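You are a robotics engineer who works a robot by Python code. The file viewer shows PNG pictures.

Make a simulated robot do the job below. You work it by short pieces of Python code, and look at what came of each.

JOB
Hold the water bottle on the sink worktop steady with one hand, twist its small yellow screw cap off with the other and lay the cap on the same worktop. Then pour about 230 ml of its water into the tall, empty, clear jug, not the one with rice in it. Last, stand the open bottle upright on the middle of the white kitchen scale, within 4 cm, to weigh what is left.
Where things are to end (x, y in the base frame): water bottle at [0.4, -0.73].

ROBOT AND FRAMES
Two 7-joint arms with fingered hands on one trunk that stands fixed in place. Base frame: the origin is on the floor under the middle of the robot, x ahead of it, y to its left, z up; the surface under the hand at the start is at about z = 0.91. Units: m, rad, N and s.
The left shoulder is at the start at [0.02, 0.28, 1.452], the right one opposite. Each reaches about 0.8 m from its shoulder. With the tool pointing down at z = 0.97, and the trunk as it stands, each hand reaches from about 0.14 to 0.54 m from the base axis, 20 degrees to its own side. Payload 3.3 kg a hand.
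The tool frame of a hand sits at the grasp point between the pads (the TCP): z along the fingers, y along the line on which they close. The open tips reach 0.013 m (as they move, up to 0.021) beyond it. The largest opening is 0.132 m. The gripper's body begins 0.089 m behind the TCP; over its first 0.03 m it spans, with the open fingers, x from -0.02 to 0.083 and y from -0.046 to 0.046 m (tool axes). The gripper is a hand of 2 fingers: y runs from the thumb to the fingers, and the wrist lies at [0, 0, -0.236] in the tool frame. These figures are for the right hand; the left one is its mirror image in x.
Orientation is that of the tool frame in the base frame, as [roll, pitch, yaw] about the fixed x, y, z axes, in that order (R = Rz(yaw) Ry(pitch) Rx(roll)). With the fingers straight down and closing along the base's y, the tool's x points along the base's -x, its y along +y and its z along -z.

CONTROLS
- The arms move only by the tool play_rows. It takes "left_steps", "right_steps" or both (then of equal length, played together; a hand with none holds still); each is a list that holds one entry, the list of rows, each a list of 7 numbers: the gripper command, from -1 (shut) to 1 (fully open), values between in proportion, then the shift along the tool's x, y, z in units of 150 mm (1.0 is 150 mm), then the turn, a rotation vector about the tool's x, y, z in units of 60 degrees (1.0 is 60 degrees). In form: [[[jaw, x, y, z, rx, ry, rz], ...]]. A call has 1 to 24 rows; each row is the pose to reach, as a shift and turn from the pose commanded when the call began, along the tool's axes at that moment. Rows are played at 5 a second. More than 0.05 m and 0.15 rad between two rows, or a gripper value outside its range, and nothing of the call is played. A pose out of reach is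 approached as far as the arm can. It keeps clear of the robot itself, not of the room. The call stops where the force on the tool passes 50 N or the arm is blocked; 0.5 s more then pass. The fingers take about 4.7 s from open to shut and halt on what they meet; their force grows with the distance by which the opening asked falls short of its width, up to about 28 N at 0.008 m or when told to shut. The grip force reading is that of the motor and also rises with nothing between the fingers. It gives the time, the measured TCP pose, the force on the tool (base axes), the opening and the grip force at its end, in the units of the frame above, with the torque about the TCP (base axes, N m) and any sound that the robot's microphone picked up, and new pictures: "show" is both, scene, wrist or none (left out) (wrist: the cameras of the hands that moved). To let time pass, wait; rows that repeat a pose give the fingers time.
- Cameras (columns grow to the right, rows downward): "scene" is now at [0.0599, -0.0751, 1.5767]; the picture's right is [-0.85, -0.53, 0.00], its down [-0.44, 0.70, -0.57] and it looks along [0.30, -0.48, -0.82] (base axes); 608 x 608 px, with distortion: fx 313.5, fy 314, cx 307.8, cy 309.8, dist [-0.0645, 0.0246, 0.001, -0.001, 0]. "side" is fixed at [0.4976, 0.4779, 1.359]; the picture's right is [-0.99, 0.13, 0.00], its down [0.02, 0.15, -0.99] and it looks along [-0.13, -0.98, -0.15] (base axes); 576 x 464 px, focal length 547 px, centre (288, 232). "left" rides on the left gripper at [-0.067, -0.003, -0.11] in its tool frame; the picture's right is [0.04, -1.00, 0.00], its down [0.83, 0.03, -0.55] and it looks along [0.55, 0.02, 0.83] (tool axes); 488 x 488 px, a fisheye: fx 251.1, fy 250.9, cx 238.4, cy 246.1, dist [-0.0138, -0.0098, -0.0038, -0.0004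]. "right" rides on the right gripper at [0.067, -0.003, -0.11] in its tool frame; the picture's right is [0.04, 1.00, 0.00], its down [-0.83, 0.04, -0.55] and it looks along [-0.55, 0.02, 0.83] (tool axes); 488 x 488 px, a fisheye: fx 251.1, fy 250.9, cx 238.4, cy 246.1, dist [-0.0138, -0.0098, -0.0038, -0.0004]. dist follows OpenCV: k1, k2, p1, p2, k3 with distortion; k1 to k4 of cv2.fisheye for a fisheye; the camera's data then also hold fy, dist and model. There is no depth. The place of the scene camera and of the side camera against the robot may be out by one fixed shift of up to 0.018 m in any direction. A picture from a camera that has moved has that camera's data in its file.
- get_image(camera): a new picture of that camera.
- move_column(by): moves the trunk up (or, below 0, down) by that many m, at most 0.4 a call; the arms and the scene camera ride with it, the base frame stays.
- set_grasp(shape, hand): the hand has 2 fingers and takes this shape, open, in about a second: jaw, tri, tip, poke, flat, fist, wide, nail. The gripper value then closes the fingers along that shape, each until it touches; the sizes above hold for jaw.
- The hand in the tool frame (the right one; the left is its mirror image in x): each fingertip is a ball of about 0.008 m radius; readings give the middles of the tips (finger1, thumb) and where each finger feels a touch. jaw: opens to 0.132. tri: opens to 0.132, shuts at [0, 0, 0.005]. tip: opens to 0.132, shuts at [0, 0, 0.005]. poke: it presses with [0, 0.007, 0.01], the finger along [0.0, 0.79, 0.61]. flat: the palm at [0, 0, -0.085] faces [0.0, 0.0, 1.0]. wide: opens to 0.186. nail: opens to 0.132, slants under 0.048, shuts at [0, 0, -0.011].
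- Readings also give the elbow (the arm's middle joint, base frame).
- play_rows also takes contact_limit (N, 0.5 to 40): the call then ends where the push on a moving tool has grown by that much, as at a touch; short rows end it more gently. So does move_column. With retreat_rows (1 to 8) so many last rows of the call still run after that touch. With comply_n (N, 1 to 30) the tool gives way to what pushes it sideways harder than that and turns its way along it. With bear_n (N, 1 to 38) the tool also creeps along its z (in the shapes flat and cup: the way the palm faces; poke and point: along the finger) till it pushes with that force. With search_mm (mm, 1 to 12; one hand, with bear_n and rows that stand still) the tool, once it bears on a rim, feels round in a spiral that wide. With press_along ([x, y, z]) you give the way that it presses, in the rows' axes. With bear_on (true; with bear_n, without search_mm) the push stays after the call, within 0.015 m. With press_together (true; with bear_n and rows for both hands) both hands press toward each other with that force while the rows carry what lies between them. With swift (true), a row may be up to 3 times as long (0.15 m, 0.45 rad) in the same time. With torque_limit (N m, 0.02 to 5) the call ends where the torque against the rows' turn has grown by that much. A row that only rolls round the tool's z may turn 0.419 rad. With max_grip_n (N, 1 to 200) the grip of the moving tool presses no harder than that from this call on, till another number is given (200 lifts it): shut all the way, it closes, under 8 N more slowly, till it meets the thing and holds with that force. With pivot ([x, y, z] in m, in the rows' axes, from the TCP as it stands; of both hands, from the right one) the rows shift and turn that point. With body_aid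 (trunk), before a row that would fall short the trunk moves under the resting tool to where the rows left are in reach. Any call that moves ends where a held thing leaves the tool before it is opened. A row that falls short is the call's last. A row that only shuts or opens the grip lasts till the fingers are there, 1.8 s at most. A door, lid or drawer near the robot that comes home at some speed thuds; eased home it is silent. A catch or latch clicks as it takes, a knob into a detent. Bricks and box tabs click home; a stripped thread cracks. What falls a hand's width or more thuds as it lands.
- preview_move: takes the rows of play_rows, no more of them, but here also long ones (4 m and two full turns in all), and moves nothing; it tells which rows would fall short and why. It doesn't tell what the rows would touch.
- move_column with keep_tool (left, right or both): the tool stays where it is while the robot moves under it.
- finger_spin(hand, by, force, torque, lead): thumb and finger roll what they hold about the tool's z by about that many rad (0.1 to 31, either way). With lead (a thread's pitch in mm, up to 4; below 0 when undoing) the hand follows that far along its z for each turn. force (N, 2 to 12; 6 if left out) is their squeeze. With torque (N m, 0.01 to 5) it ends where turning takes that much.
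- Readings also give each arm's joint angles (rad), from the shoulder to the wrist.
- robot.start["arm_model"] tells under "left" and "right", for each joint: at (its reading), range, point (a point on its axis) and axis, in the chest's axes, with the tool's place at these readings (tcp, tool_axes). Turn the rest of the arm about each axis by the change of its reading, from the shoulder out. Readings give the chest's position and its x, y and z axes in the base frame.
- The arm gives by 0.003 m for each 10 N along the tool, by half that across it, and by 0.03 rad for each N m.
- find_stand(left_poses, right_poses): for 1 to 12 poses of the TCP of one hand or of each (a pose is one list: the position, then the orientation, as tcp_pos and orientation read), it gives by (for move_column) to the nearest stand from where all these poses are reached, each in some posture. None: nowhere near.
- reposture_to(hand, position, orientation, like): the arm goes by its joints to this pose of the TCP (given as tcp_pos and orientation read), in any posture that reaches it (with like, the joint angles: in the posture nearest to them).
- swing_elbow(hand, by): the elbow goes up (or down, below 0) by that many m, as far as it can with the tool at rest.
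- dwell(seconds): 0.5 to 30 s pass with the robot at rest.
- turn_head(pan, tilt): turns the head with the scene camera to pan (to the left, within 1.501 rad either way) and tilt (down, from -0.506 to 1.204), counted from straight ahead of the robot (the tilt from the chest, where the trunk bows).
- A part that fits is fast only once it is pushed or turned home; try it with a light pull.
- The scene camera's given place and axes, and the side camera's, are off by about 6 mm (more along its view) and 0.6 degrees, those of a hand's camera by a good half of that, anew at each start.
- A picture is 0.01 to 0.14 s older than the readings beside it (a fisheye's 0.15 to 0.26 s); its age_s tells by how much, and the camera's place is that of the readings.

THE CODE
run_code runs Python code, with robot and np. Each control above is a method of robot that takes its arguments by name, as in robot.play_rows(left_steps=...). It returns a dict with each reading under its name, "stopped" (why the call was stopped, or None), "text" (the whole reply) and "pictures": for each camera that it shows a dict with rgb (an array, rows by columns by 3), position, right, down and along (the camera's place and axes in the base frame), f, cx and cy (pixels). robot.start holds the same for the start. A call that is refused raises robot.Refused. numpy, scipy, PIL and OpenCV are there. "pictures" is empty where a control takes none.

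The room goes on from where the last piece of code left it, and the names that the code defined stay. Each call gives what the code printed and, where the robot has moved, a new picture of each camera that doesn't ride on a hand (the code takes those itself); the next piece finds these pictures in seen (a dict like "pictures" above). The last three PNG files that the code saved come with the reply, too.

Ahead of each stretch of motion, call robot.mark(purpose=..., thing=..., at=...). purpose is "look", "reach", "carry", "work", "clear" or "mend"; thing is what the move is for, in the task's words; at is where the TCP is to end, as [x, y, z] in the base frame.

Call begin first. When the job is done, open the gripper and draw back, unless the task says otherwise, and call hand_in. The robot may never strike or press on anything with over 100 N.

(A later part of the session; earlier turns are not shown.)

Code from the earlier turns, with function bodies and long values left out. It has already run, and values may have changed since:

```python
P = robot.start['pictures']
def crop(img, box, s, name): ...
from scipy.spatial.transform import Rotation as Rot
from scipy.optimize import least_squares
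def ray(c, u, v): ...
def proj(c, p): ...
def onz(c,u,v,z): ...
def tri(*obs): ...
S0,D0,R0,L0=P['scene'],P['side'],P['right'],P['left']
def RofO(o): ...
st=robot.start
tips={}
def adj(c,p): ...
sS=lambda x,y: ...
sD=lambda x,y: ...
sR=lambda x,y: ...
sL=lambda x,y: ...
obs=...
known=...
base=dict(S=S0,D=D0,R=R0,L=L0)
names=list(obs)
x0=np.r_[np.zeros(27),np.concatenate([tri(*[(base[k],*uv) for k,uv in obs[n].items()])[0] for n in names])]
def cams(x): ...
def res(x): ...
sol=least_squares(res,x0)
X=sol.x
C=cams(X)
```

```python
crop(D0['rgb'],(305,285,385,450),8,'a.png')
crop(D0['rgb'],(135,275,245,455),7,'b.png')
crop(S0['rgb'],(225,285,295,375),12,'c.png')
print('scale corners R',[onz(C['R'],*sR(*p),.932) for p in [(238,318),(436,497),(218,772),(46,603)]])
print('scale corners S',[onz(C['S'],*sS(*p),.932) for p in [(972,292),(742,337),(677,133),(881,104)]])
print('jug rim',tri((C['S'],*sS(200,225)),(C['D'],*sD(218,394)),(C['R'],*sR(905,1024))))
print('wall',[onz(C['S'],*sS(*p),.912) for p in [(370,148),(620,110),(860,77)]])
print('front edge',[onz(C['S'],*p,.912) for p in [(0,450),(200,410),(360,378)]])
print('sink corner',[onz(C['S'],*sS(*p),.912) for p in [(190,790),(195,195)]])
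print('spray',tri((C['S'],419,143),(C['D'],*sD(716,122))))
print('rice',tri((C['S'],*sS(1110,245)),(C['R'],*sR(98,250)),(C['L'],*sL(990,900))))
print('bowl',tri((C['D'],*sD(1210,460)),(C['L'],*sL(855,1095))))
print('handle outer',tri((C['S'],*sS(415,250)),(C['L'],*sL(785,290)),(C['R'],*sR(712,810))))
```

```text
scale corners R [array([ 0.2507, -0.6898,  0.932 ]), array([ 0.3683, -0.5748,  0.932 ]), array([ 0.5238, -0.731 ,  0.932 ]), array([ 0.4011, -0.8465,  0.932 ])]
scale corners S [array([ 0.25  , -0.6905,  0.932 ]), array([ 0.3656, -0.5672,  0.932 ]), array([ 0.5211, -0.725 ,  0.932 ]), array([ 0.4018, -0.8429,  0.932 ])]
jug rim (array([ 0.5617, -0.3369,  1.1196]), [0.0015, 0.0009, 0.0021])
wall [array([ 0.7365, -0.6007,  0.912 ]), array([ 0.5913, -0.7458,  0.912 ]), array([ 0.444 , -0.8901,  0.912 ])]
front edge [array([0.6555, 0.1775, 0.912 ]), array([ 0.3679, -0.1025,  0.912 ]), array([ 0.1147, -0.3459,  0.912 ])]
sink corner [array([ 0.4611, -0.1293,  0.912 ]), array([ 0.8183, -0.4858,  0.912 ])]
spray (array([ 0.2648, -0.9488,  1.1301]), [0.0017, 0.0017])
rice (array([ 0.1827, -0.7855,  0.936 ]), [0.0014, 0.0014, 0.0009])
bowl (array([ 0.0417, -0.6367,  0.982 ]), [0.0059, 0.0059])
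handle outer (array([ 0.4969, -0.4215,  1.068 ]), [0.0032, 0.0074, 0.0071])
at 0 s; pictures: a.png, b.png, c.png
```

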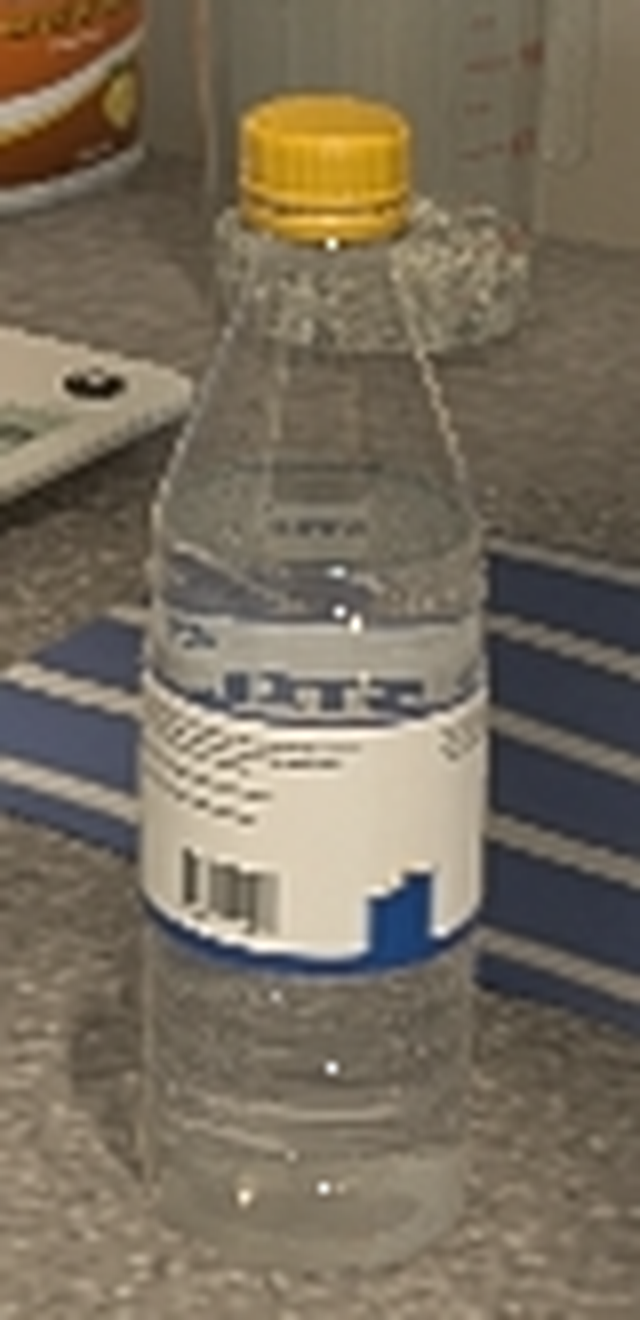

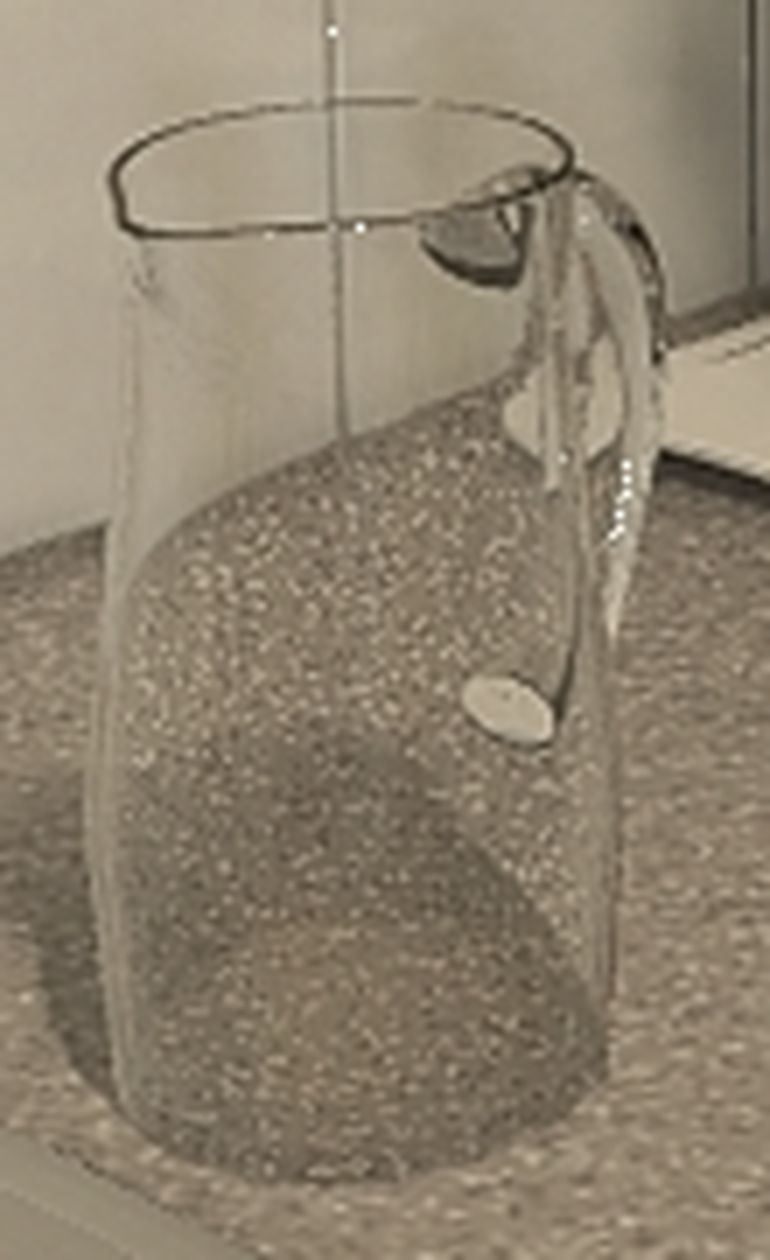

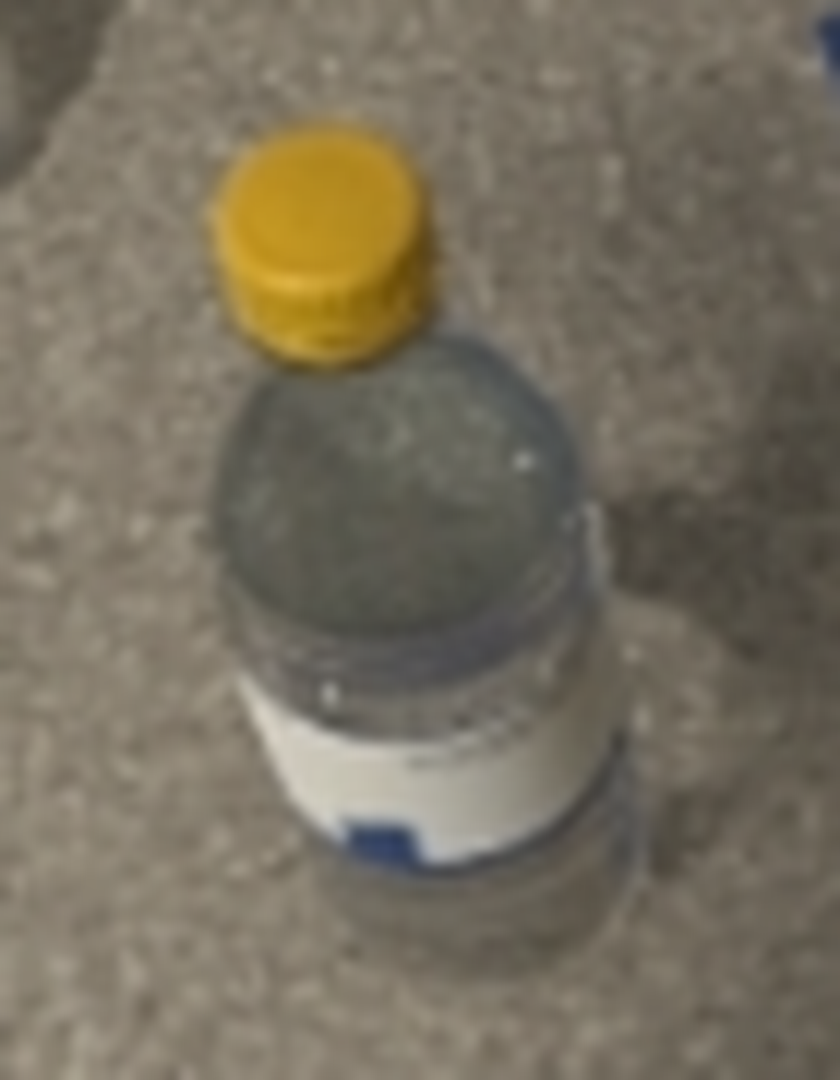

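```python
B=np.array([0.3235,-0.278])
def rz(c,u,v,axy):
    o,d=ray(c,u,v); t=((axy-o[:2])@d[:2])/(d[:2]@d[:2]); p=o+t*d
    return round(float(np.linalg.norm(p[:2]-axy)),4), round(float(p[2]),4)
f=lambda x,y:(305+x/8,285+y/8)
for n,l,r in [('captop',(242,125),(411,125)),('capbot',(241,190),(410,190)),('ring',(242,222),(409,222)),('neck',(256,255),(392,255)),('sh1',(228,335),(417,335)),('sh2',(190,420),(449,420)),('sh3',(156,510),(481,515)),('b',(147,600),(487,600)),('lab top',(141,675),(488,680)),('lab bot',(141,910),(482,915)),('low',(146,1050),(472,1050)),('base',(150,1200),(467,1200))]:
    print(n,rz(C['D'],*f(*l),B),rz(C['D'],*f(*r),B))
print('water centre', rz(C['S'],225+398/12,285+485/12,B), rz(C['R'],*sR(1080,443),B), rz(C['D'],*f(318,512),B))
# jug rim
rimR=[(789,1025),(800,980),(835,945),(905,928),(970,942),(1008,980),(1019,1020),(1015,1075),(1003,1115),(965,1121),(905,1120),(850,1112),(808,1080)]
print(np.array([onz(C['R'],*sR(*p),1.12) for p in rimR]))
rimS=[(296,210),(280,178),(220,160),(160,175),(120,205),(82,255),(120,280),(180,290),(240,275),(280,245)]
print(np.array([onz(C['S'],*sS(*p),1.12) for p in rimS]))
g=lambda x,y:(135+x/7,275+y/7)
print(np.array([onz(C['D'],*g(*p),1.12) for p in [(113,182),(135,235),(360,228),(500,200),(572,160),(500,115),(360,100),(200,128)]]))
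```

```text
captop (0.0153, 1.1258) (0.0158, 1.127)
capbot (0.0153, 1.1133) (0.0159, 1.1145)
ring (0.015, 1.1071) (0.0159, 1.1084)
neck (0.0123, 1.1008) (0.0129, 1.1019)
sh1 (0.0172, 1.0851) (0.0179, 1.0867)
sh2 (0.024, 1.0683) (0.0243, 1.0706)
sh3 (0.03, 1.0505) (0.0307, 1.0525)
b (0.0315, 1.0326) (0.0323, 1.0359)
lab top (0.0323, 1.0177) (0.0329, 1.0201)
lab bot (0.0316, 0.9703) (0.0331, 0.9732)
low (0.0302, 0.9417) (0.032, 0.9457)
base (0.0289, 0.9107) (0.0319, 0.9149)
water centre (0.0001, 1.049) (0.0004, 1.043) (0.0004, 1.0511)
[[ 0.5615 -0.3863  1.12  ]
 [ 0.5391 -0.3833  1.12  ]
 [ 0.5221 -0.3706  1.12  ]
 [ 0.5131 -0.3438  1.12  ]
 [ 0.5182 -0.3168  1.12  ]
 [ 0.5354 -0.2978  1.12  ]
 [ 0.5553 -0.2891  1.12  ]
 [ 0.5849 -0.285   1.12  ]
 [ 0.6082 -0.2859  1.12  ]
 [ 0.612  -0.3031  1.12  ]
 [ 0.612  -0.3309  1.12  ]
 [ 0.6079 -0.3563  1.12  ]
 [ 0.5903 -0.3763  1.12  ]]
[[ 0.5269 -0.3711  1.12  ]
 [ 0.5522 -0.3855  1.12  ]
 [ 0.5915 -0.3792  1.12  ]
 [ 0.6113 -0.353   1.12  ]
 [ 0.612  -0.3245  1.12  ]
 [ 0.6001 -0.2874  1.12  ]
 [ 0.5688 -0.2851  1.12  ]
 [ 0.5368 -0.2963  1.12  ]
 [ 0.5179 -0.3201  1.12  ]
 [ 0.5156 -0.347   1.12  ]]
[[ 0.6114 -0.3297  1.12  ]
 [ 0.6025 -0.2893  1.12  ]
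 [ 0.5569 -0.2892  1.12  ]
 [ 0.5285 -0.3067  1.12  ]
 [ 0.5132 -0.3364  1.12  ]
 [ 0.5295 -0.3765  1.12  ]
 [ 0.5621 -0.3935  1.12  ]
 [ 0.5968 -0.3724  1.12  ]]
at 0 s; pictures: none, as the robot has not moved
```

```python
AM=robot.start['arm_model']
def fk(h,q,full=False):
    m=AM[h]; R=np.eye(3); t=np.zeros(3); pts=[]
    for i in range(7):
        a=np.array(m['axis'][i]);a/=np.linalg.norm(a); p=np.array(m['point'][i])
        pts.append(R@p+t)
        Ri=Rot.from_rotvec(a*(q[i]-m['at'][i])).as_matrix()
        t=R@(p-Ri@p)+t; R=R@Ri
    out=(R@np.array(m['tcp'])+t, R@np.array(m['tool_axes']).T)
    return out+(np.array(pts),) if full else out
CH0=np.array(st['chest position']); CA=np.array(st['chest axes']).T
def ik(h,p,R,q0,dz=0,w=0.01):
    rg=np.array(AM[h]['range']); ch=CH0+[0,0,dz]
    pc=CA.T@(np.array(p)-ch); Rc=CA.T@R
    mid=rg.mean(1); half=(rg[:,1]-rg[:,0])/2
    def r(q):
        a,b=fk(h,q)
        return np.r_[(a-pc)*10,Rot.from_matrix(b@Rc.T).as_rotvec()*2,w*(q-q0),w*((q-mid)/half)**3]
    s=least_squares(r,np.clip(q0,rg[:,0]+1e-3,rg[:,1]-1e-3),bounds=(rg[:,0],rg[:,1]))
    a,b,pts=fk(h,s.x,True)
    return s.x, round(float(np.linalg.norm(a-pc)),4), round(float(Rot.from_matrix(b@Rc.T).magnitude()),4), CA@pts[3]+ch
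def side(h,phi,tilt=0,roll=0):
    phi,tilt,roll=np.radians([phi,tilt,roll])
    z=np.array([np.cos(phi)*np.cos(tilt),np.sin(phi)*np.cos(tilt),-np.sin(tilt)])
    up=np.array([np.cos(phi)*np.sin(tilt),np.sin(phi)*np.sin(tilt),np.cos(tilt)])
    x=up if h=='right' else -up
    return np.c_[x,np.cross(z,x),z]@Rot.from_rotvec([0,0,roll]).as_matrix()
def down(psi):
    psi=np.radians(psi); x=np.array([np.cos(psi),np.sin(psi),0]); z=np.array([0,0,-1.])
    return np.c_[x,np.cross(z,x),z]
def pose6(p,R): return [float(v) for v in list(p)+list(Rot.from_matrix(R).as_euler('xyz'))]
qL=np.array(st['left_joint angles']); qR=np.array(st['right_joint angles'])
import warnings; warnings.filterwarnings('ignore')
for dz in (-0.05,-0.1,-0.15,-0.2):
    print('dz',dz)
    for phi,t in ((-62,0),(-62,15),(-70,15),(-62,25)):
        print(' L',phi,t,*ik('left',[*B,0.995],side('left',phi,t),np.array([1.2,0,-1,1,0,0,0]),dz))
    print(' R cap',*ik('right',[*B,1.125],down(180),qR,dz))
    print(' R lay',*ik('right',[.4,-.39,.925],down(45),qR*[1,1,1,1,1,1,0],dz))
    for phi in (20,45,70):
        print(' R grasp',phi,*ik('right',[*B,1.0],side('right',phi),np.array([0,.5,0,1.8,0,0,0]),dz))
    print(' R pour',*ik('right',[.464,-.238,1.15],side('right',45,0,90),np.array([0,.5,0,1.8,0,0,1]),dz))
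    print(' R scale',*ik('right',[.397,-.724,1.02],side('right',-35),np.array([0,.5,0,1.8,0,0,0]),dz))
print(robot.find_stand(left_poses=[pose6([*B,.995],side('left',-62,10))],right_poses=[pose6([*B,1.125],down(180)),pose6([*B,1.16],down(180)),pose6([.4,-.39,.925],down(45)),pose6([*B,1.0],side('right',45,1)),pose6([.464,-.238,1.15],side('right',45,1,90)),pose6([.397,-.724,1.02],side('right',-35,1))]))
```

```text
dz -0.05
 L -62 0 [ 0.3204 -0.4014 -1.2539  0.5939  0.1829  0.4185  1.8409] 0.013 0.0452 [0.1083 0.1417 1.161 ]
 L -62 15 [ 0.2426 -0.4014 -1.0188  0.8354 -0.0164  0.0081  1.5719] 0.0 0.0001 [0.0953 0.1443 1.1552]
 L -70 15 [ 0.3086 -0.4014 -0.8682  0.7732 -0.276   0.0207  1.4794] 0.0 0.0 [0.1151 0.1466 1.1609]
 L -62 25 [ 0.264  -0.4014 -1.0464  0.9693 -0.0079 -0.31    1.6104] 0.0 0.0001 [0.0999 0.1439 1.1569]
 R cap [ 2.3058 -0.4014  2.5656  2.1565  0.7613  0.2578  1.6367] 0.0077 0.0596 [ 0.2382 -0.1806  1.5689]
 R lay [ 1.361  -0.1995  2.0051  1.2437  1.0572 -0.0491 -1.8619] 0.0 0.0001 [ 0.3007 -0.2476  1.3306]
 R grasp 20 [-0.5778  0.1524  0.2393  1.6428 -0.5343  0.532   1.5644] 0.0 0.0 [-0.1146 -0.3311  1.1474]
 R grasp 45 [-0.3406  0.5213  0.1212  1.3525 -0.8862  0.7398  1.5458] 0.0 0.0 [-0.0382 -0.4282  1.1569]
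 R grasp 70 [ 0.2953  0.8406 -0.8493  0.9125 -0.8259  1.2712  1.5514] 0.0 0.0002 [ 0.0981 -0.483   1.2071]
 R pour [ 0.2281  0.1251  0.6604  1.2879 -1.4661  0.0917  3.002 ] 0.024 0.17 [ 0.1057 -0.3338  1.1284]
 R scale [ 0.101   0.3306  0.9759  0.894  -0.4237  0.355   1.5212] 0.0 0.0001 [ 0.0619 -0.3969  1.1379]
dz -0.1
 L -62 0 [ 0.2081 -0.4014 -0.9407  0.818  -0.09    0.3006  1.4853] 0.0 0.0001 [0.0887 0.1454 1.1026]
 L -62 15 [ 0.1392 -0.3914 -0.9062  1.1241 -0.0886 -0.2247  1.438 ] 0.0 0.0 [0.0723 0.1485 1.097 ]
 L -70 15 [ 0.2386 -0.3627 -0.8422  1.08   -0.3056 -0.2187  1.4986] 0.0 0.0 [0.0997 0.1572 1.0999]
 L -62 25 [ 0.2053 -0.4014 -0.9837  1.2009 -0.0287 -0.5144  1.5265] 0.0 0.0001 [0.0869 0.1448 1.1025]
 R cap [ 2.4715 -0.4014  2.5656  2.1663  0.7703  0.4172  1.643 ] 0.0076 0.0592 [ 0.2078 -0.1807  1.5528]
 R lay [ 1.5163 -0.23    2.0431  1.4126  1.0839  0.021  -1.9855] 0.0 0.0001 [ 0.3071 -0.2383  1.3241]
 R grasp 20 [-0.6803  0.2001  0.2132  1.898  -0.4115  0.4096  1.7089] 0.0 0.0 [-0.1382 -0.344   1.1144]
 R grasp 45 [-0.4627  0.525   0.2405  1.639  -0.8227  0.633   1.7397] 0.0 0.0 [-0.0673 -0.4321  1.1179]
 R grasp 70 [ 0.0898  0.8874 -0.407   1.1872 -1.0429  1.0476  1.5634] 0.0 0.0001 [ 0.0623 -0.4989  1.1632]
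 R pour [ 0.7419  0.8183 -1.7884  2.5133  1.4661 -0.7139  3.002 ] 0.0615 0.5545 [ 0.1627 -0.4739  1.1869]
 R scale [ 0.0454  0.2721  0.9852  1.2085 -0.3959  0.1434  1.6311] 0.0 0.0001 [ 0.0472 -0.3812  1.0796]
dz -0.15
 L -62 0 [ 0.1271 -0.369  -0.8962  1.1197 -0.1384  0.0633  1.4358] 0.0 0.0 [0.0698 0.1546 1.0434]
 L -62 15 [ 0.1546 -0.3671 -0.9669  1.3264 -0.0546 -0.4121  1.5016] 0.0 0.0 [0.0753 0.154  1.0449]
 L -70 15 [ 0.2523 -0.3362 -0.8873  1.2898 -0.3015 -0.3946  1.6043] 0.0 0.0001 [0.1029 0.1635 1.048 ]
 L -62 25 [ 0.2292 -0.4014 -1.0064  1.3678 -0.0248 -0.6925  1.5648] 0.0 0.0001 [0.0923 0.1444 1.0542]
 R cap [ 2.6218 -0.4014  2.5656  2.1384  0.7901  0.5887  1.6782] 0.0068 0.0539 [ 0.1757 -0.1807  1.5288]
 R lay [ 1.667  -0.2488  2.064   1.5364  1.1046  0.1088 -2.075 ] 0.0 0.0001 [ 0.3073 -0.2327  1.3171]
 R grasp 20 [-0.7648  0.2808  0.1885  2.1189 -0.2877  0.2857  1.8332] 0.0 0.0001 [-0.1536 -0.3661  1.0826]
 R grasp 45 [-0.5523  0.5476  0.3343  1.8717 -0.7582  0.5532  1.925 ] 0.0 0.0001 [-0.0861 -0.4398  1.0811]
 R grasp 70 [-0.0908  0.9083 -0.0997  1.4553 -1.0386  0.9277  1.7586] 0.0 0.0001 [ 0.0307 -0.5081  1.1195]
 R pour [ 0.4905 -0.4014  0.3006  2.3147  1.4661 -2.0071  1.0171] 0.026 0.3187 [ 0.1706 -0.1741  1.0762]
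 R scale [ 0.0133  0.2654  0.9827  1.4311 -0.3851 -0.0322  1.7295] 0.0 0.0001 [ 0.0384 -0.3793  1.0281]
dz -0.2
 L -62 0 [ 0.1458 -0.335  -0.9765  1.3321 -0.0705 -0.1245  1.5175] 0.0 0.0 [0.0733 0.1623 0.9905]
 L -62 15 [ 0.1922 -0.3724 -1.0008  1.4771 -0.0348 -0.5848  1.549 ] 0.0 0.0001 [0.084  0.1521 0.9979]
 L -70 15 [ 0.291  -0.3393 -0.9028  1.4426 -0.3228 -0.5544  1.6997] 0.0 0.0001 [0.1123 0.1624 1.0018]
 L -62 25 [ 0.3188 -0.4014 -1.0474  1.4905 -0.0439 -0.8551  1.6853] 0.0 0.0001 [0.1133 0.1439 1.0117]
 R cap [ 2.7505 -0.4014  2.5656  2.0764  0.8314  0.7604  1.7451] 0.005 0.0404 [ 0.1454 -0.1807  1.497 ]
 R lay [ 1.8113 -0.2608  2.07    1.6201  1.1248  0.2112 -2.1333] 0.0 0.0001 [ 0.3017 -0.2291  1.3081]
 R grasp 20 [-0.8361  0.3972  0.1699  2.3164 -0.1534  0.1543  1.9426] 0.0 0.0001 [-0.1601 -0.3973  1.0532]
 R grasp 45 [-0.619   0.5821  0.431   2.0675 -0.7031  0.4851  2.1076] 0.0 0.0001 [-0.0973 -0.4503  1.0449]
 R grasp 70 [-0.2104  0.9254  0.1184  1.6691 -1.0002  0.8679  1.9651] 0.0 0.0001 [ 0.0106 -0.5149  1.0781]
 R pour [ 0.5573 -0.4014  0.276   2.3746  1.3559 -2.0071  1.2001] 0.0257 0.29 [ 0.1854 -0.1735  1.0371]
 R scale [ 0.0046  0.2876  0.9917  1.6016 -0.4029 -0.1955  1.8182] 0.0 0.0001 [ 0.0359 -0.3856  0.9803]
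{'stopped': None, 'text': 'by: None', 'by': None, 'pictures': {}}
at 0 s; pictures: scene, side
```

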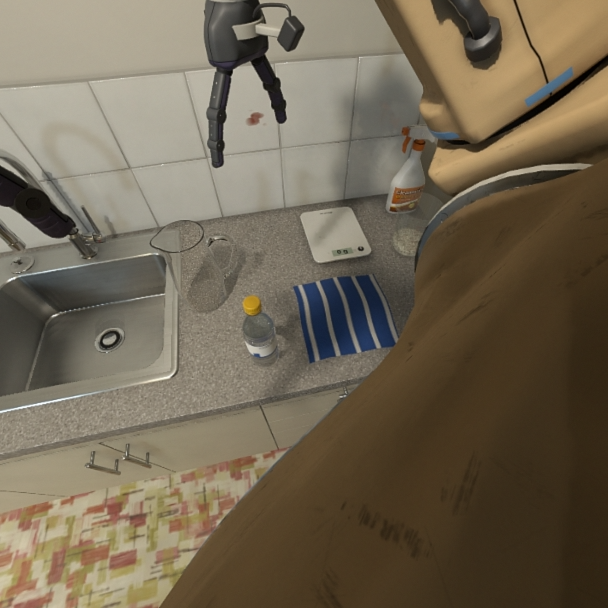

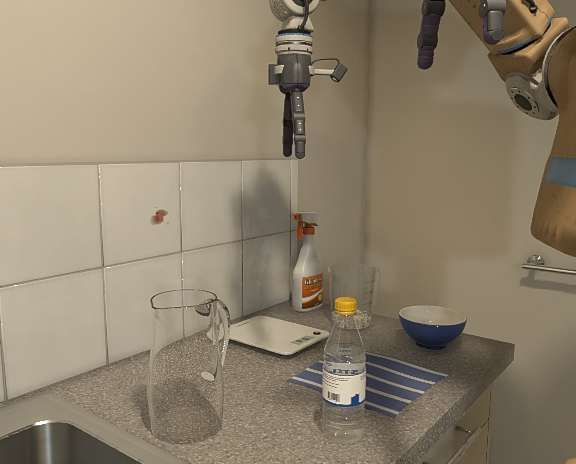

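```python
import time
rng=np.random.default_rng(0)
def ikall(h,p,R,dz=0,n=40,w=0.002):
    rg=np.array(AM[h]['range']); out=[]
    for i in range(n):
        q0=rng.uniform(rg[:,0],rg[:,1])
        q,e,a,el=ik(h,p,R,q0,dz,w)
        if e<.001 and a<.005:
            mg=np.minimum(q-rg[:,0],rg[:,1]-q)[:6].min()
            out.append((mg,q,el))
    out.sort(key=lambda t:-t[0])
    return out
t=time.time()
for dz in (0.02,-0.1):
    print('dz',dz)
    for mg,q,el in ikall('right',[*B,1.122],down(180),dz): print(round(mg,2),q,el)
print(time.time()-t)
def fs(l=None,r=None):
    k={}
    if l: k['left_poses']=[pose6(*a) for a in l]
    if r: k['right_poses']=[pose6(*a) for a in r]
    return robot.find_stand(**k)['text']
print('R cap',fs(r=[([*B,1.122],down(180))]))
print('L cap',fs(l=[([*B,1.122],down(180))]))
for phi,tl in((-62,1),(-62,15),(-75,15),(-62,30),(-75,30),(-90,15)):
    print('L hold',phi,tl,fs(l=[([*B,1.0],side('left',phi,tl))]))
for phi in (0,20,45): print('R grasp',phi,fs(r=[([*B,1.0],side('right',phi,1))]))
print('R scale',fs(r=[([.397,-.724,1.02],side('right',-35,1))]))
print(time.time()-t)
```

```text
dz 0.02
0.33 [ 1.8049  0.6862 -2.1239  2.0681 -1.1318 -0.0267  1.3258] [ 0.2565 -0.4461  1.514 ]
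0.23 [ 1.7127  0.7222 -1.983   2.0587 -1.2398 -0.0523  1.306 ] [ 0.254  -0.4532  1.4948]
0.13 [ 1.6195  0.7463 -1.8448  2.0491 -1.3397 -0.0783  1.2892] [ 0.2515 -0.4579  1.4763]
0.12 [ 1.6173  0.7468 -1.8416  2.0488 -1.3421 -0.079   1.2888] [ 0.2514 -0.458   1.4759]
0.1 [ 1.5896  0.7518 -1.801   2.0459 -1.3705 -0.0868  1.2843] [ 0.2507 -0.4589  1.4705]
0.08 [ 2.0186  0.5297 -2.4878  2.0908 -0.8071  0.0346  1.3924] [ 0.2632 -0.4125  1.565 ]
0.0 [ 1.4941  0.7624 -1.6623  2.0358 -1.4661 -0.1145  1.2703] [ 0.2483 -0.4609  1.4524]
dz -0.1
0.3 [ 2.2365  0.6799 -2.1672  2.1685 -1.1682  0.3352  1.4034] [ 0.2186 -0.4451  1.4891]
0.21 [ 2.1693  0.7098 -2.0654  2.1632 -1.2536  0.3213  1.3932] [ 0.2226 -0.4511  1.4752]
0.18 [ 2.1398  0.7206 -2.0216  2.1608 -1.2889  0.3152  1.3892] [ 0.2243 -0.4532  1.4692]
0.18 [ 2.1388  0.721  -2.0202  2.1607 -1.2901  0.3149  1.3891] [ 0.2243 -0.4533  1.469 ]
0.12 [ 2.0898  0.7361 -1.9485  2.1569 -1.3463  0.3048  1.383 ] [ 0.227  -0.4562  1.4594]
0.08 [ 2.4285  0.5369 -2.488   2.1845 -0.8601  0.3763  1.4447] [ 0.2056 -0.4144  1.5339]
0.01 [-0.767   2.553   0.7507  2.1799 -0.9607  0.3646  1.4308] [ 0.2095 -0.4259  1.5204]
0.0 [ 1.9791  0.7594 -1.7899  2.148  -1.4656  0.2815  1.3714] [ 0.2329 -0.4606  1.4384]
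0.0 [ 1.9787  0.7595 -1.7893  2.148  -1.4661  0.2814  1.3714] [ 0.2329 -0.4606  1.4384]
0.0 [-0.7526  2.5656  0.7257  2.1811 -0.9355  0.3677  1.4342] [ 0.2085 -0.4231  1.5239]
0.0 [ 1.9787  0.7595 -1.7893  2.148  -1.4661  0.2814  1.3714] [ 0.2329 -0.4606  1.4383]
0.0 [ 1.9787  0.7595 -1.7893  2.148  -1.4661  0.2814  1.3714] [ 0.2329 -0.4606  1.4384]
0.0 [-0.7526  2.5656  0.7256  2.1811 -0.9354  0.3677  1.4343] [ 0.2085 -0.4231  1.5239]
0.0 [-0.7526  2.5656  0.7256  2.1811 -0.9354  0.3677  1.4342] [ 0.2085 -0.4231  1.5239]
0.0 [-0.7526  2.5656  0.7256  2.1811 -0.9354  0.3677  1.4343] [ 0.2085 -0.4231  1.5239]
0.0 [-0.7526  2.5656  0.7257  2.1811 -0.9355  0.3677  1.4343] [ 0.2085 -0.4231  1.5239]
0.0 [-0.7526  2.5656  0.7256  2.1811 -0.9354  0.3677  1.4342] [ 0.2085 -0.4231  1.5239]
4.9497153759002686
R cap by: 0.0
L cap by: None
L hold -62 1 by: -0.3
L hold -62 15 by: -0.4
L hold -75 15 by: -0.3
L hold -62 30 by: None
L hold -75 30 by: -0.4
L hold -90 15 by: -0.3
R grasp 0 by: 0.0
R grasp 20 by: -0.1
R grasp 45 by: -0.1
R scale by: -0.2
5.462726831436157
at 0 s; pictures: scene, side
```

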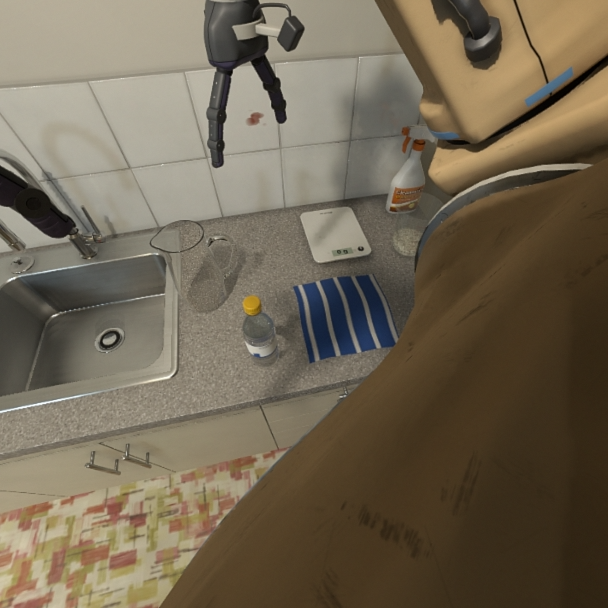

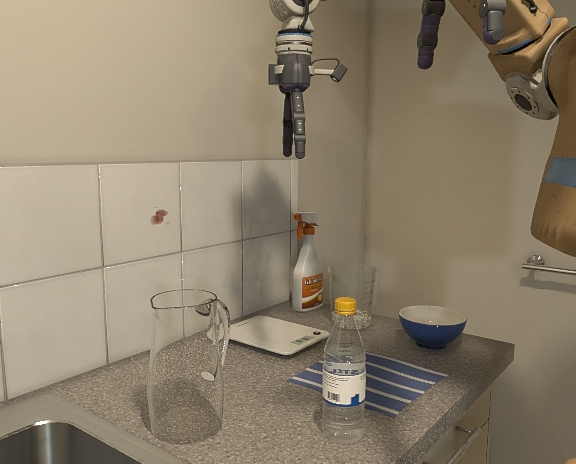

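```python
for z in (0.97,1.0,1.03):
  for phi in (-55,-62,-70,-80,-90,-100):
    print('z',z,'phi',phi,[(tl,fs(l=[([*B,z],side('left',phi,tl))])[4:],fs(l=[([*B,z],side('left',phi,tl))],r=[([*B,1.122],down(180)),([*B,1.16],down(180))])[4:]) for tl in (-5,1,10,20)])
print('left top-down')
for x,y in [(0.39,-0.14),(0.36,-0.17),(0.42,-0.11),(0.33,-0.2),(0.3,-0.1),(0.35,-0.05),(0.38,-0.12),(0.42,-0.15)]:
    print(x,y,'edge',round((x-y-.467)/1.414,3),fs(l=[([x,y,1.122],down(180))]),fs(l=[([x,y,.925],down(180))]))
for dz in (-0.2,-0.3):
    print('dz',dz)
    for mg,q,el in ikall('right',[*B,1.122],down(180),dz,60)[:12]: print(round(mg,2),q,el)
    print('L')
    for mg,q,el in ikall('left',[*B,1.0],side('left',-75,1),dz)[:6]: print(round(mg,2),q,el)
```

```text
z 0.97 phi -55 [(-5, 'None', 'None'), (1, 'None', 'None'), (10, 'None', 'None'), (20, 'None', 'None')]
z 0.97 phi -62 [(-5, '-0.4', 'None'), (1, '-0.4', 'None'), (10, 'None', 'None'), (20, 'None', 'None')]
z 0.97 phi -70 [(-5, '-0.4', 'None'), (1, '-0.3', 'None'), (10, '-0.5', 'None'), (20, '-0.4', 'None')]
z 0.97 phi -80 [(-5, '-0.4', 'None'), (1, '-0.4', 'None'), (10, '-0.3', 'None'), (20, '-0.3', 'None')]
z 0.97 phi -90 [(-5, '-0.4', 'None'), (1, '-0.4', '-0.2'), (10, '-0.4', '-0.2'), (20, '-0.4', '-0.2')]
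z 0.97 phi -100 [(-5, '-0.5', 'None'), (1, '-0.5', 'None'), (10, '-0.5', '-0.2'), (20, '-0.4', '-0.2')]
z 1.0 phi -55 [(-5, 'None', 'None'), (1, 'None', 'None'), (10, 'None', 'None'), (20, 'None', 'None')]
z 1.0 phi -62 [(-5, '-0.3', 'None'), (1, '-0.3', 'None'), (10, '-0.7', 'None'), (20, 'None', 'None')]
z 1.0 phi -70 [(-5, '-0.4', 'None'), (1, '-0.5', 'None'), (10, '-0.7', 'None'), (20, '-0.4', 'None')]
z 1.0 phi -80 [(-5, '-0.4', 'None'), (1, '-0.4', '-0.2'), (10, '-0.3', 'None'), (20, '-0.3', '-0.2')]
z 1.0 phi -90 [(-5, '-0.4', '-0.2'), (1, '-0.4', '-0.2'), (10, '-0.3', '-0.2'), (20, '-0.3', '-0.2')]
z 1.0 phi -100 [(-5, '-0.5', 'None'), (1, '-0.5', '-0.2'), (10, '-0.4', '-0.2'), (20, '-0.4', '-0.2')]
z 1.03 phi -55 [(-5, 'None', 'None'), (1, '-0.7', 'None'), (10, 'None', 'None'), (20, 'None', 'None')]
z 1.03 phi -62 [(-5, '-0.4', 'None'), (1, '-0.3', 'None'), (10, '-0.4', 'None'), (20, '-0.6', 'None')]
z 1.03 phi -70 [(-5, '-0.3', 'None'), (1, '-0.6', 'None'), (10, '-0.4', 'None'), (20, '-0.4', 'None')]
z 1.03 phi -80 [(-5, '-0.4', '-0.2'), (1, '-0.3', 'None'), (10, '-0.3', 'None'), (20, '-0.2', '-0.2')]
z 1.03 phi -90 [(-5, '-0.4', '-0.2'), (1, '-0.3', '-0.2'), (10, '-0.3', '-0.2'), (20, '-0.3', '-0.2')]
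z 1.03 phi -100 [(-5, '-0.4', '-0.2'), (1, '-0.4', '-0.2'), (10, '-0.4', '-0.2'), (20, '-0.4', '-0.2')]
left top-down
0.39 -0.14 edge 0.045 by: None by: None
0.36 -0.17 edge 0.045 by: None by: None
0.42 -0.11 edge 0.045 by: None by: None
0.33 -0.2 edge 0.045 by: None by: None
0.3 -0.1 edge -0.047 by: None by: None
0.35 -0.05 edge -0.047 by: None by: -0.6
0.38 -0.12 edge 0.023 by: None by: None
0.42 -0.15 edge 0.073 by: None by: None
dz -0.2
0.26 [ 2.5519  0.6206 -2.2074  2.0766 -1.2102  0.6679  1.3244] [ 0.1722 -0.431   1.4512]
0.07 [-0.6356  2.4982  1.0067  2.0707 -1.2779  0.6539  1.3133] [ 0.1782 -0.4358  1.4427]
0.05 [-0.6088  2.511   0.9648  2.0741 -1.2391  0.6622  1.3197] [ 0.1747 -0.4332  1.4476]
0.03 [ 2.7399  0.4701 -2.5371  2.102  -0.8578  0.7266  1.391 ] [ 0.1449 -0.3978  1.4892]
0.03 [ 2.3841  0.6871 -1.9503  2.0551 -1.438   0.6159  1.2893] [ 0.1929 -0.4446  1.4212]
0.02 [ 2.3769  0.689  -1.9397  2.0542 -1.4468  0.6136  1.2881] [ 0.1937 -0.445   1.4199]
0.02 [-0.5466  2.5464  0.8645  2.0823 -1.1422  0.6814  1.3365] [ 0.1665 -0.4257  1.4594]
0.01 [-0.5362  2.5531  0.8473  2.0837 -1.125   0.6846  1.3396] [ 0.165  -0.4243  1.4614]
0.0 [-0.5235  2.5617  0.8261  2.0854 -1.1034  0.6886  1.3435] [ 0.1633 -0.4224  1.4639]
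0.0 [-0.5182  2.5655  0.8171  2.0861 -1.0941  0.6902  1.3452] [ 0.1625 -0.4216  1.4649]
0.0 [ 2.361   0.6931 -1.9161  2.0522 -1.4661  0.6086  1.2856] [ 0.1956 -0.4457  1.4172]
0.0 [-0.518   2.5656  0.8167  2.0861 -1.0937  0.6903  1.3453] [ 0.1625 -0.4216  1.465 ]
L
0.26 [ 0.7394 -0.1386 -1.5722  1.3006  0.1818 -0.0588  2.3193] [0.2105 0.212  1.0425]
0.26 [ 0.6703 -0.142  -1.4635  1.3044  0.091  -0.0491  2.2222] [0.1978 0.2112 1.0318]
0.26 [ 0.8328 -0.1458 -1.7196  1.2918  0.3021 -0.0823  2.4506] [0.2261 0.2103 1.0585]
0.25 [ 0.6075 -0.1518 -1.3641  1.3056  0.007  -0.0459  2.1329] [0.1855 0.2089 1.0231]
0.23 [ 0.5398 -0.1697 -1.2555  1.3045 -0.0855 -0.0487  2.0348] [0.1715 0.2046 1.0149]
0.14 [ 0.3548 -0.2631 -0.9407  1.2867 -0.3512 -0.0957  1.7455] [0.13   0.1824 1.0004]
dz -0.3
0.11 [ 2.8538  0.4152 -2.4253  1.8403 -1.183   1.028   1.1121] [ 0.1173 -0.3807  1.4093]
0.06 [ 2.7498  0.482  -2.2396  1.8037 -1.4088  0.9608  1.039 ] [ 0.1378 -0.3955  1.394 ]
0.0 [ 2.719   0.4976 -2.187   1.7932 -1.4661  0.9401  1.0227] [ 0.1435 -0.3989  1.3894]
0.0 [ 2.9226 -0.3625  2.5656  1.8635  1.0088  1.0668  1.9812] [ 0.1025 -0.1914  1.4187]
0.0 [ 2.9226 -0.3625  2.5656  1.8635  1.0088  1.0668  1.9812] [ 0.1025 -0.1914  1.4187]
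0.0 [ 2.8811 -0.4014  2.4816  1.8479  1.1277  1.0414  2.0249] [ 0.1114 -0.1825  1.4125]
0.0 [ 2.719   0.4976 -2.187   1.7932 -1.4661  0.9401  1.0227] [ 0.1435 -0.3989  1.3894]
0.0 [ 2.8811 -0.4014  2.4816  1.848   1.1277  1.0414  2.0248] [ 0.1114 -0.1825  1.4125]
0.0 [ 2.719   0.4976 -2.187   1.7932 -1.4661  0.9401  1.0227] [ 0.1435 -0.3989  1.3894]
0.0 [ 2.719   0.4976 -2.187   1.7932 -1.4661  0.9401  1.0227] [ 0.1435 -0.3989  1.3894]
0.0 [ 2.8811 -0.4014  2.4816  1.848   1.1277  1.0414  2.0248] [ 0.1114 -0.1825  1.4125]
0.0 [ 2.8811 -0.4014  2.4816  1.848   1.1277  1.0414  2.0248] [ 0.1114 -0.1825  1.4125]
L
0.29 [ 1.0304 -0.111  -1.6194  1.569   0.1741 -0.3411  2.5751] [0.2636 0.2199 1.0042]
0.27 [ 0.804  -0.1314 -1.3506  1.572  -0.0431 -0.3301  2.3363] [0.2284 0.2148 0.9593]
0.27 [ 0.8009 -0.1321 -1.3469  1.5719 -0.0462 -0.3302  2.3329] [0.2278 0.2146 0.9588]
0.24 [ 0.6884 -0.1647 -1.2121  1.5696 -0.1574 -0.3389  2.2106] [0.2062 0.2064 0.9405]
0.23 [ 0.6705 -0.1714 -1.1905  1.569  -0.1753 -0.3413  2.1906] [0.2025 0.2047 0.9379]
0.21 [ 0.6272 -0.1891 -1.1381  1.5672 -0.2189 -0.3481  2.1419] [0.1934 0.2003 0.932 ]
at 0 s; pictures: scene, side
```

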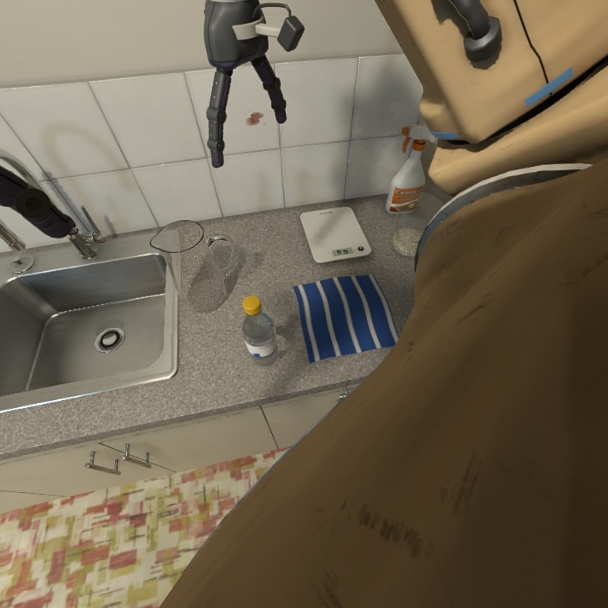

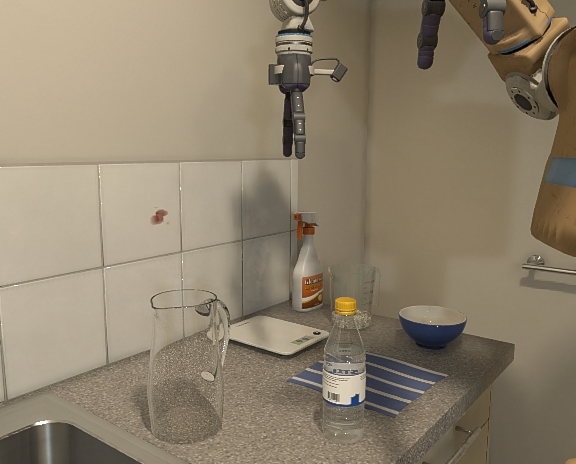

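```python
cmd={h:(np.array(st[h+'_tcp_pos']),RofO(st[h+'_orientation'])) for h in('left','right')}
def jaw(w): return float(np.clip(w/0.132*2-1,-1,1))
def rows(h,seq):
    p0,R0_=cmd[h]; out=[]
    for g,p,R in seq:
        out.append([float(g)]+[float(v) for v in R0_.T@(np.array(p)-p0)/.15]+[float(v) for v in Rot.from_matrix(R0_.T@R).as_rotvec()/(np.pi/3)])
    return out
def prev(h,seq): return robot.preview_move(**{h+'_steps':[rows(h,seq)]})
for dz in (0,-.15,-.2,-.24,-.27,-.3):
    r=prev('right',[(1,[*B,1.16-dz],down(180)),(1,[*B,1.14-dz],down(180)),(1,[*B,1.122-dz],down(180))])
    print(dz,r['text'])
print(r.keys())
for dz in (-.2,-.24,-.27,-.3):
    print(dz,ik('right',[*B,1.122],down(180),qR,dz,.002))
```

```text
0 right hand would fall short: row 1, 2, 3 (row 1: the arm would meet the robot's body; short by 0.09 m and 0.0 rad; another posture of the arm reaches the last pose; with body_aid the robot looks for a place from which the rows are in reach)
right fingertips at the last pose, as now bent (base frame): [[0.321, -0.203, 1.118], [0.321, -0.351, 1.118]]
-0.15 right hand would fall short: row 1, 2, 3 (row 1: the arm would meet the robot's body; short by 0.037 m and 0.0 rad; another posture of the arm reaches the last pose; with body_aid the robot looks for a place from which the rows are in reach)
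right fingertips at the last pose, as now bent (base frame): [[0.321, -0.203, 1.268], [0.321, -0.351, 1.268]]
-0.2 right hand would fall short: row 1, 2, 3 (row 1: the arm would meet the robot's body; short by 0.033 m and 0.0 rad; another posture of the arm reaches the last pose; with body_aid the robot looks for a place from which the rows are in reach)
right fingertips at the last pose, as now bent (base frame): [[0.321, -0.202, 1.318], [0.321, -0.35, 1.318]]
-0.24 right hand would fall short: row 1, 2, 3 (row 1: the arm would meet the robot's body; short by 0.015 m and 0.0 rad; another posture of the arm reaches the last pose; with body_aid the robot looks for a place from which the rows are in reach)
right fingertips at the last pose, as now bent (base frame): [[0.321, -0.202, 1.358], [0.321, -0.35, 1.358]]
-0.27 right hand would fall short: row 2, 3 (row 2: the arm would meet the robot's body; short by 0.02 m and 0.0 rad; another posture of the arm reaches the last pose; with body_aid the robot looks for a place from which the rows are in reach)
right fingertips at the last pose, as now bent (base frame): [[0.321, -0.202, 1.388], [0.321, -0.35, 1.388]]
-0.3 right hand would fall short: row 2, 3 (row 2: the arm would meet the robot's body; short by 0.008 m and 0.0 rad; another posture of the arm reaches the last pose; with body_aid the robot looks for a place from which the rows are in reach)
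right fingertips at the last pose, as now bent (base frame): [[0.321, -0.202, 1.418], [0.321, -0.35, 1.418]]
dict_keys(['stopped', 'text', 'right hand would fall short', 'right fingertips at the last pose, as now bent (base frame)', 'pictures'])
-0.2 (array([ 2.7435, -0.4014,  2.5656,  2.081 ,  0.8281,  0.7503,  1.7401]), 0.0051, 0.0415, array([ 0.1471, -0.1807,  1.4961]))
-0.24 (array([ 2.8305, -0.4014,  2.5656,  2.0127,  0.8809,  0.8803,  1.8166]), 0.0027, 0.0223, array([ 0.1255, -0.1807,  1.4664]))
-0.27 (array([ 2.8865, -0.4014,  2.5656,  1.9528,  0.9342,  0.9691,  1.8882]), 0.0001, 0.0012, array([ 0.1111, -0.1807,  1.4419]))
-0.3 (array([ 2.8811, -0.4014,  2.4816,  1.848 ,  1.1276,  1.0414,  2.0248]), 0.0, 0.0, array([ 0.1114, -0.1825,  1.4125]))
at 0 s; pictures: scene, side
```

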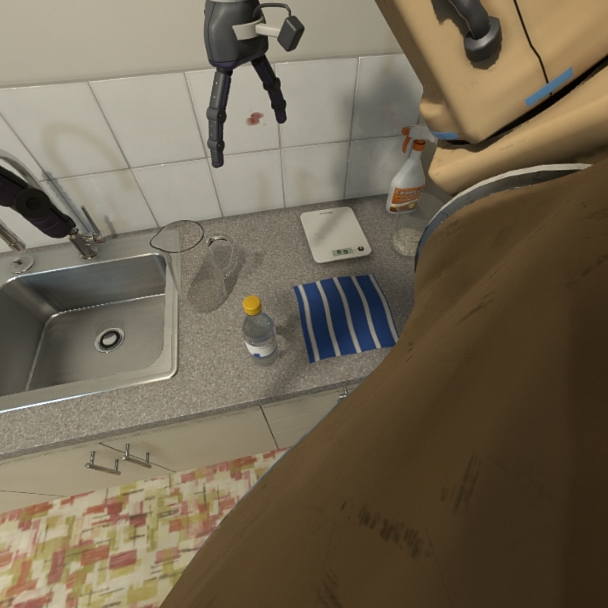

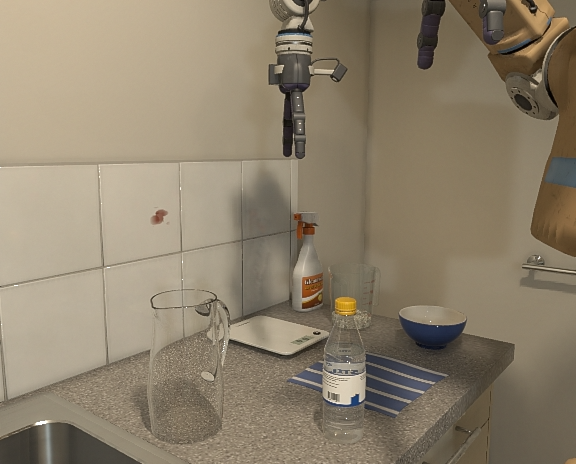

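```python
def short(r): return r['text'].split('\n')[0][:230]
for dz in (-.31,-.32,-.33,-.35,-.37,-.4):
    r=prev('right',[(1,[*B,1.155-dz],down(180)),(1,[*B,1.14-dz],down(180)),(1,[*B,1.128-dz],down(180))])
    print(dz,short(r)); print('   ',*ik('right',[*B,1.128],down(180),qR,dz,.002))
print('shifted')
for dz in (-.2,-.25,-.3):
  for d in ((.02,0),(.04,0),(.06,0),(.0,-.03),(.03,-.03),(.08,.03)):
    b=B+d
    r=prev('right',[(1,[*b,1.155-dz],down(180)),(1,[*b,1.128-dz],down(180))])
    print(dz,d,short(r)[:120])
print('left')
for dz in (-.2,-.25,-.3,-.33):
  for phi,tl,z in ((-90,15,1.02),(-80,15,1.02),(-90,25,1.02)):
    for roll in (0,180):
        R=side('left',phi,tl,roll); p=np.array([*B,z-dz])
        r=prev('left',[(1,p-.08*R[:,2],R),(1,p,R)])
        print(dz,phi,tl,roll,short(r))
```

```text
-0.31 every row is in reach
    [ 2.8736 -0.3882  2.4443  1.7788  1.2415  1.0753  2.1187] 0.0 0.0 [ 0.1131 -0.1869  1.4035]
-0.32 every row is in reach
    [ 2.8913 -0.3576  2.4702  1.7418  1.2535  1.1133  2.1609] 0.0 0.0 [ 0.1096 -0.1949  1.3975]
-0.33 every row is in reach
    [ 2.9093 -0.3229  2.5027  1.7037  1.2615  1.1545  2.205 ] 0.0 0.0 [ 0.1059 -0.2039  1.3914]
-0.35 right hand would fall short: row 1 (row 1: joint 3, 5 at its end (1 is at the shoulder); short by 0.016 m and 0.0 rad; another posture of the arm reaches the last pose; with body_aid the robot looks for a place from which the rows
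    [ 2.932  -0.249   2.5656  1.6149  1.3075  1.2379  2.3218] 0.0 0.0 [ 0.1017 -0.2235  1.3775]
-0.37 right hand would fall short: row 1, 2, 3 (row 1: joint 3, 5 at its end (1 is at the shoulder); short by 0.036 m and 0.0 rad; no clear posture reaches the last pose from here; it does with the tool turned by [0.262, 0.0, 0.0] rad a
    [ 2.9231 -0.2056  2.5656  1.5126  1.4661  1.2747  2.4941] 0.0022 0.014 [ 0.1046 -0.2359  1.3589]
-0.4 right hand would fall short: row 1, 2, 3 (row 1: joint 3, 5 at its end (1 is at the shoulder); short by 0.071 m and 0.0 rad; no clear posture reaches the last pose from here; it does with the tool turned by [0.367, 0.367, 0.0] rad
    [ 2.9671 -0.1976  2.5656  1.4883  1.4661  1.2878  2.4987] 0.0147 0.0718 [ 0.0925 -0.2382  1.3328]
shifted
-0.2 (0.02, 0) right hand would fall short: row 1, 2 (row 1: the arm would meet the robot's body; short by 0.021 m and 0.0 rad; another
-0.2 (0.04, 0) right hand would fall short: row 1, 2 (row 1: the arm would meet the robot's body; short by 0.018 m and 0.0 rad; another
-0.2 (0.06, 0) right hand would fall short: row 1, 2 (row 1: the arm would meet the robot's body; short by 0.007 m and 0.0 rad; another
-0.2 (0.0, -0.03) right hand would fall short: row 2 (row 2: the arm would meet the robot's body; short by 0.022 m and 0.0 rad; another po
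-0.2 (0.03, -0.03) every row is in reach
-0.2 (0.08, 0.03) right hand would fall short: row 1, 2 (row 1: the arm would meet the robot's body; short by 0.029 m and 0.0 rad; another
-0.25 (0.02, 0) right hand would fall short: row 2 (row 2: the arm would meet the robot's body; short by 0.026 m and 0.0 rad; another po
-0.25 (0.04, 0) right hand would fall short: row 2 (row 2: the arm would meet the robot's body; short by 0.009 m and 0.0 rad; another po
-0.25 (0.06, 0) every row is in reach
-0.25 (0.0, -0.03) every row is in reach
-0.25 (0.03, -0.03) every row is in reach
-0.25 (0.08, 0.03) right hand would fall short: row 2 (row 2: the arm would meet the robot's body; short by 0.023 m and 0.0 rad; another po
-0.3 (0.02, 0) every row is in reach
-0.3 (0.04, 0) every row is in reach
-0.3 (0.06, 0) every row is in reach
-0.3 (0.0, -0.03) every row is in reach
-0.3 (0.03, -0.03) every row is in reach
-0.3 (0.08, 0.03) right hand would fall short: row 1 (row 1: joint 3, 5 at its end (1 is at the shoulder); short by 0.019 m and 0.0 rad; a
left
-0.2 -90 15 0 every row is in reach
-0.2 -90 15 180 every row is in reach
-0.2 -80 15 0 every row is in reach
-0.2 -80 15 180 every row is in reach
-0.2 -90 25 0 every row is in reach
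-0.2 -90 25 180 every row is in reach
-0.25 -90 15 0 every row is in reach
-0.25 -90 15 180 every row is in reach
-0.25 -80 15 0 every row is in reach
-0.25 -80 15 180 every row is in reach
-0.25 -90 25 0 every row is in reach
-0.25 -90 25 180 every row is in reach
-0.3 -90 15 0 every row is in reach
-0.3 -90 15 180 every row is in reach
-0.3 -80 15 0 every row is in reach
-0.3 -80 15 180 every row is in reach
-0.3 -90 25 0 every row is in reach
-0.3 -90 25 180 every row is in reach
-0.33 -90 15 0 every row is in reach
-0.33 -90 15 180 every row is in reach
-0.33 -80 15 0 every row is in reach
-0.33 -80 15 180 every row is in reach
-0.33 -90 25 0 every row is in reach
-0.33 -90 25 180 every row is in reach
at 0 s; pictures: scene, side
```

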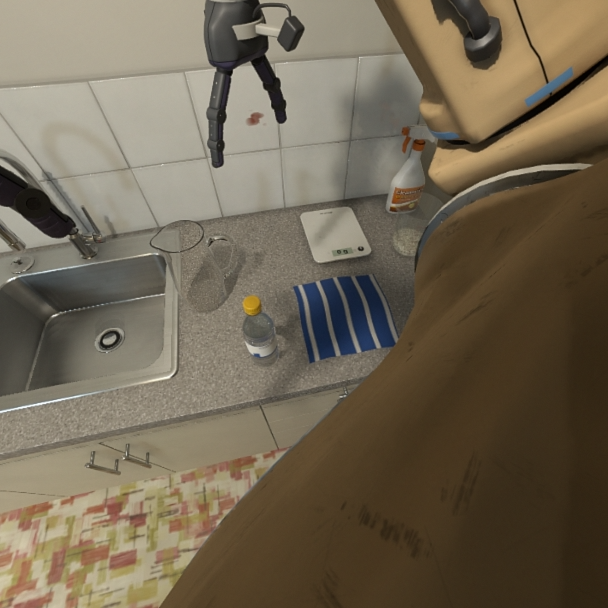

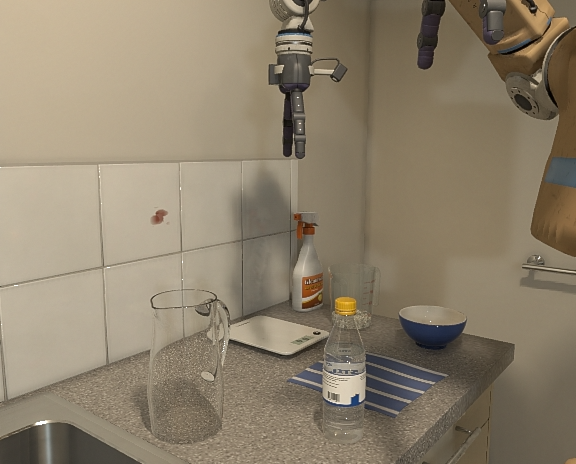

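```python
crop(L0['rgb'],(160,90,380,290),5,'a.png')
crop(R0['rgb'],(270,0,470,140),6,'b.png')
print('worktop end corner',tri((C['L'],730/2,418/2),(C['D'],514,344)))
print('rail',tri((C['L'],885/2,620/2),(C['D'],536,263)))
print('base corners',[onz(C['L'],x/2,y/2,.25) for x,y in((380,245),(562,240))])
print('tap base',tri((C['S'],710/8,160+760/8),(C['R'],545/2,640/2)))
```

```text
worktop end corner (array([ 0.0657, -0.3217,  1.0317]), [0.0355, 0.0355])
rail (array([-0.3809, -0.9159,  1.0319]), [0.0004, 0.0004])
base corners [array([0.2482, 0.2255, 0.25  ]), array([ 0.2404, -0.2369,  0.25  ])]
tap base (array([ 0.9879, -0.2651,  0.8999]), [0.0007, 0.0007])
at 0 s; pictures: a.png, b.png
```

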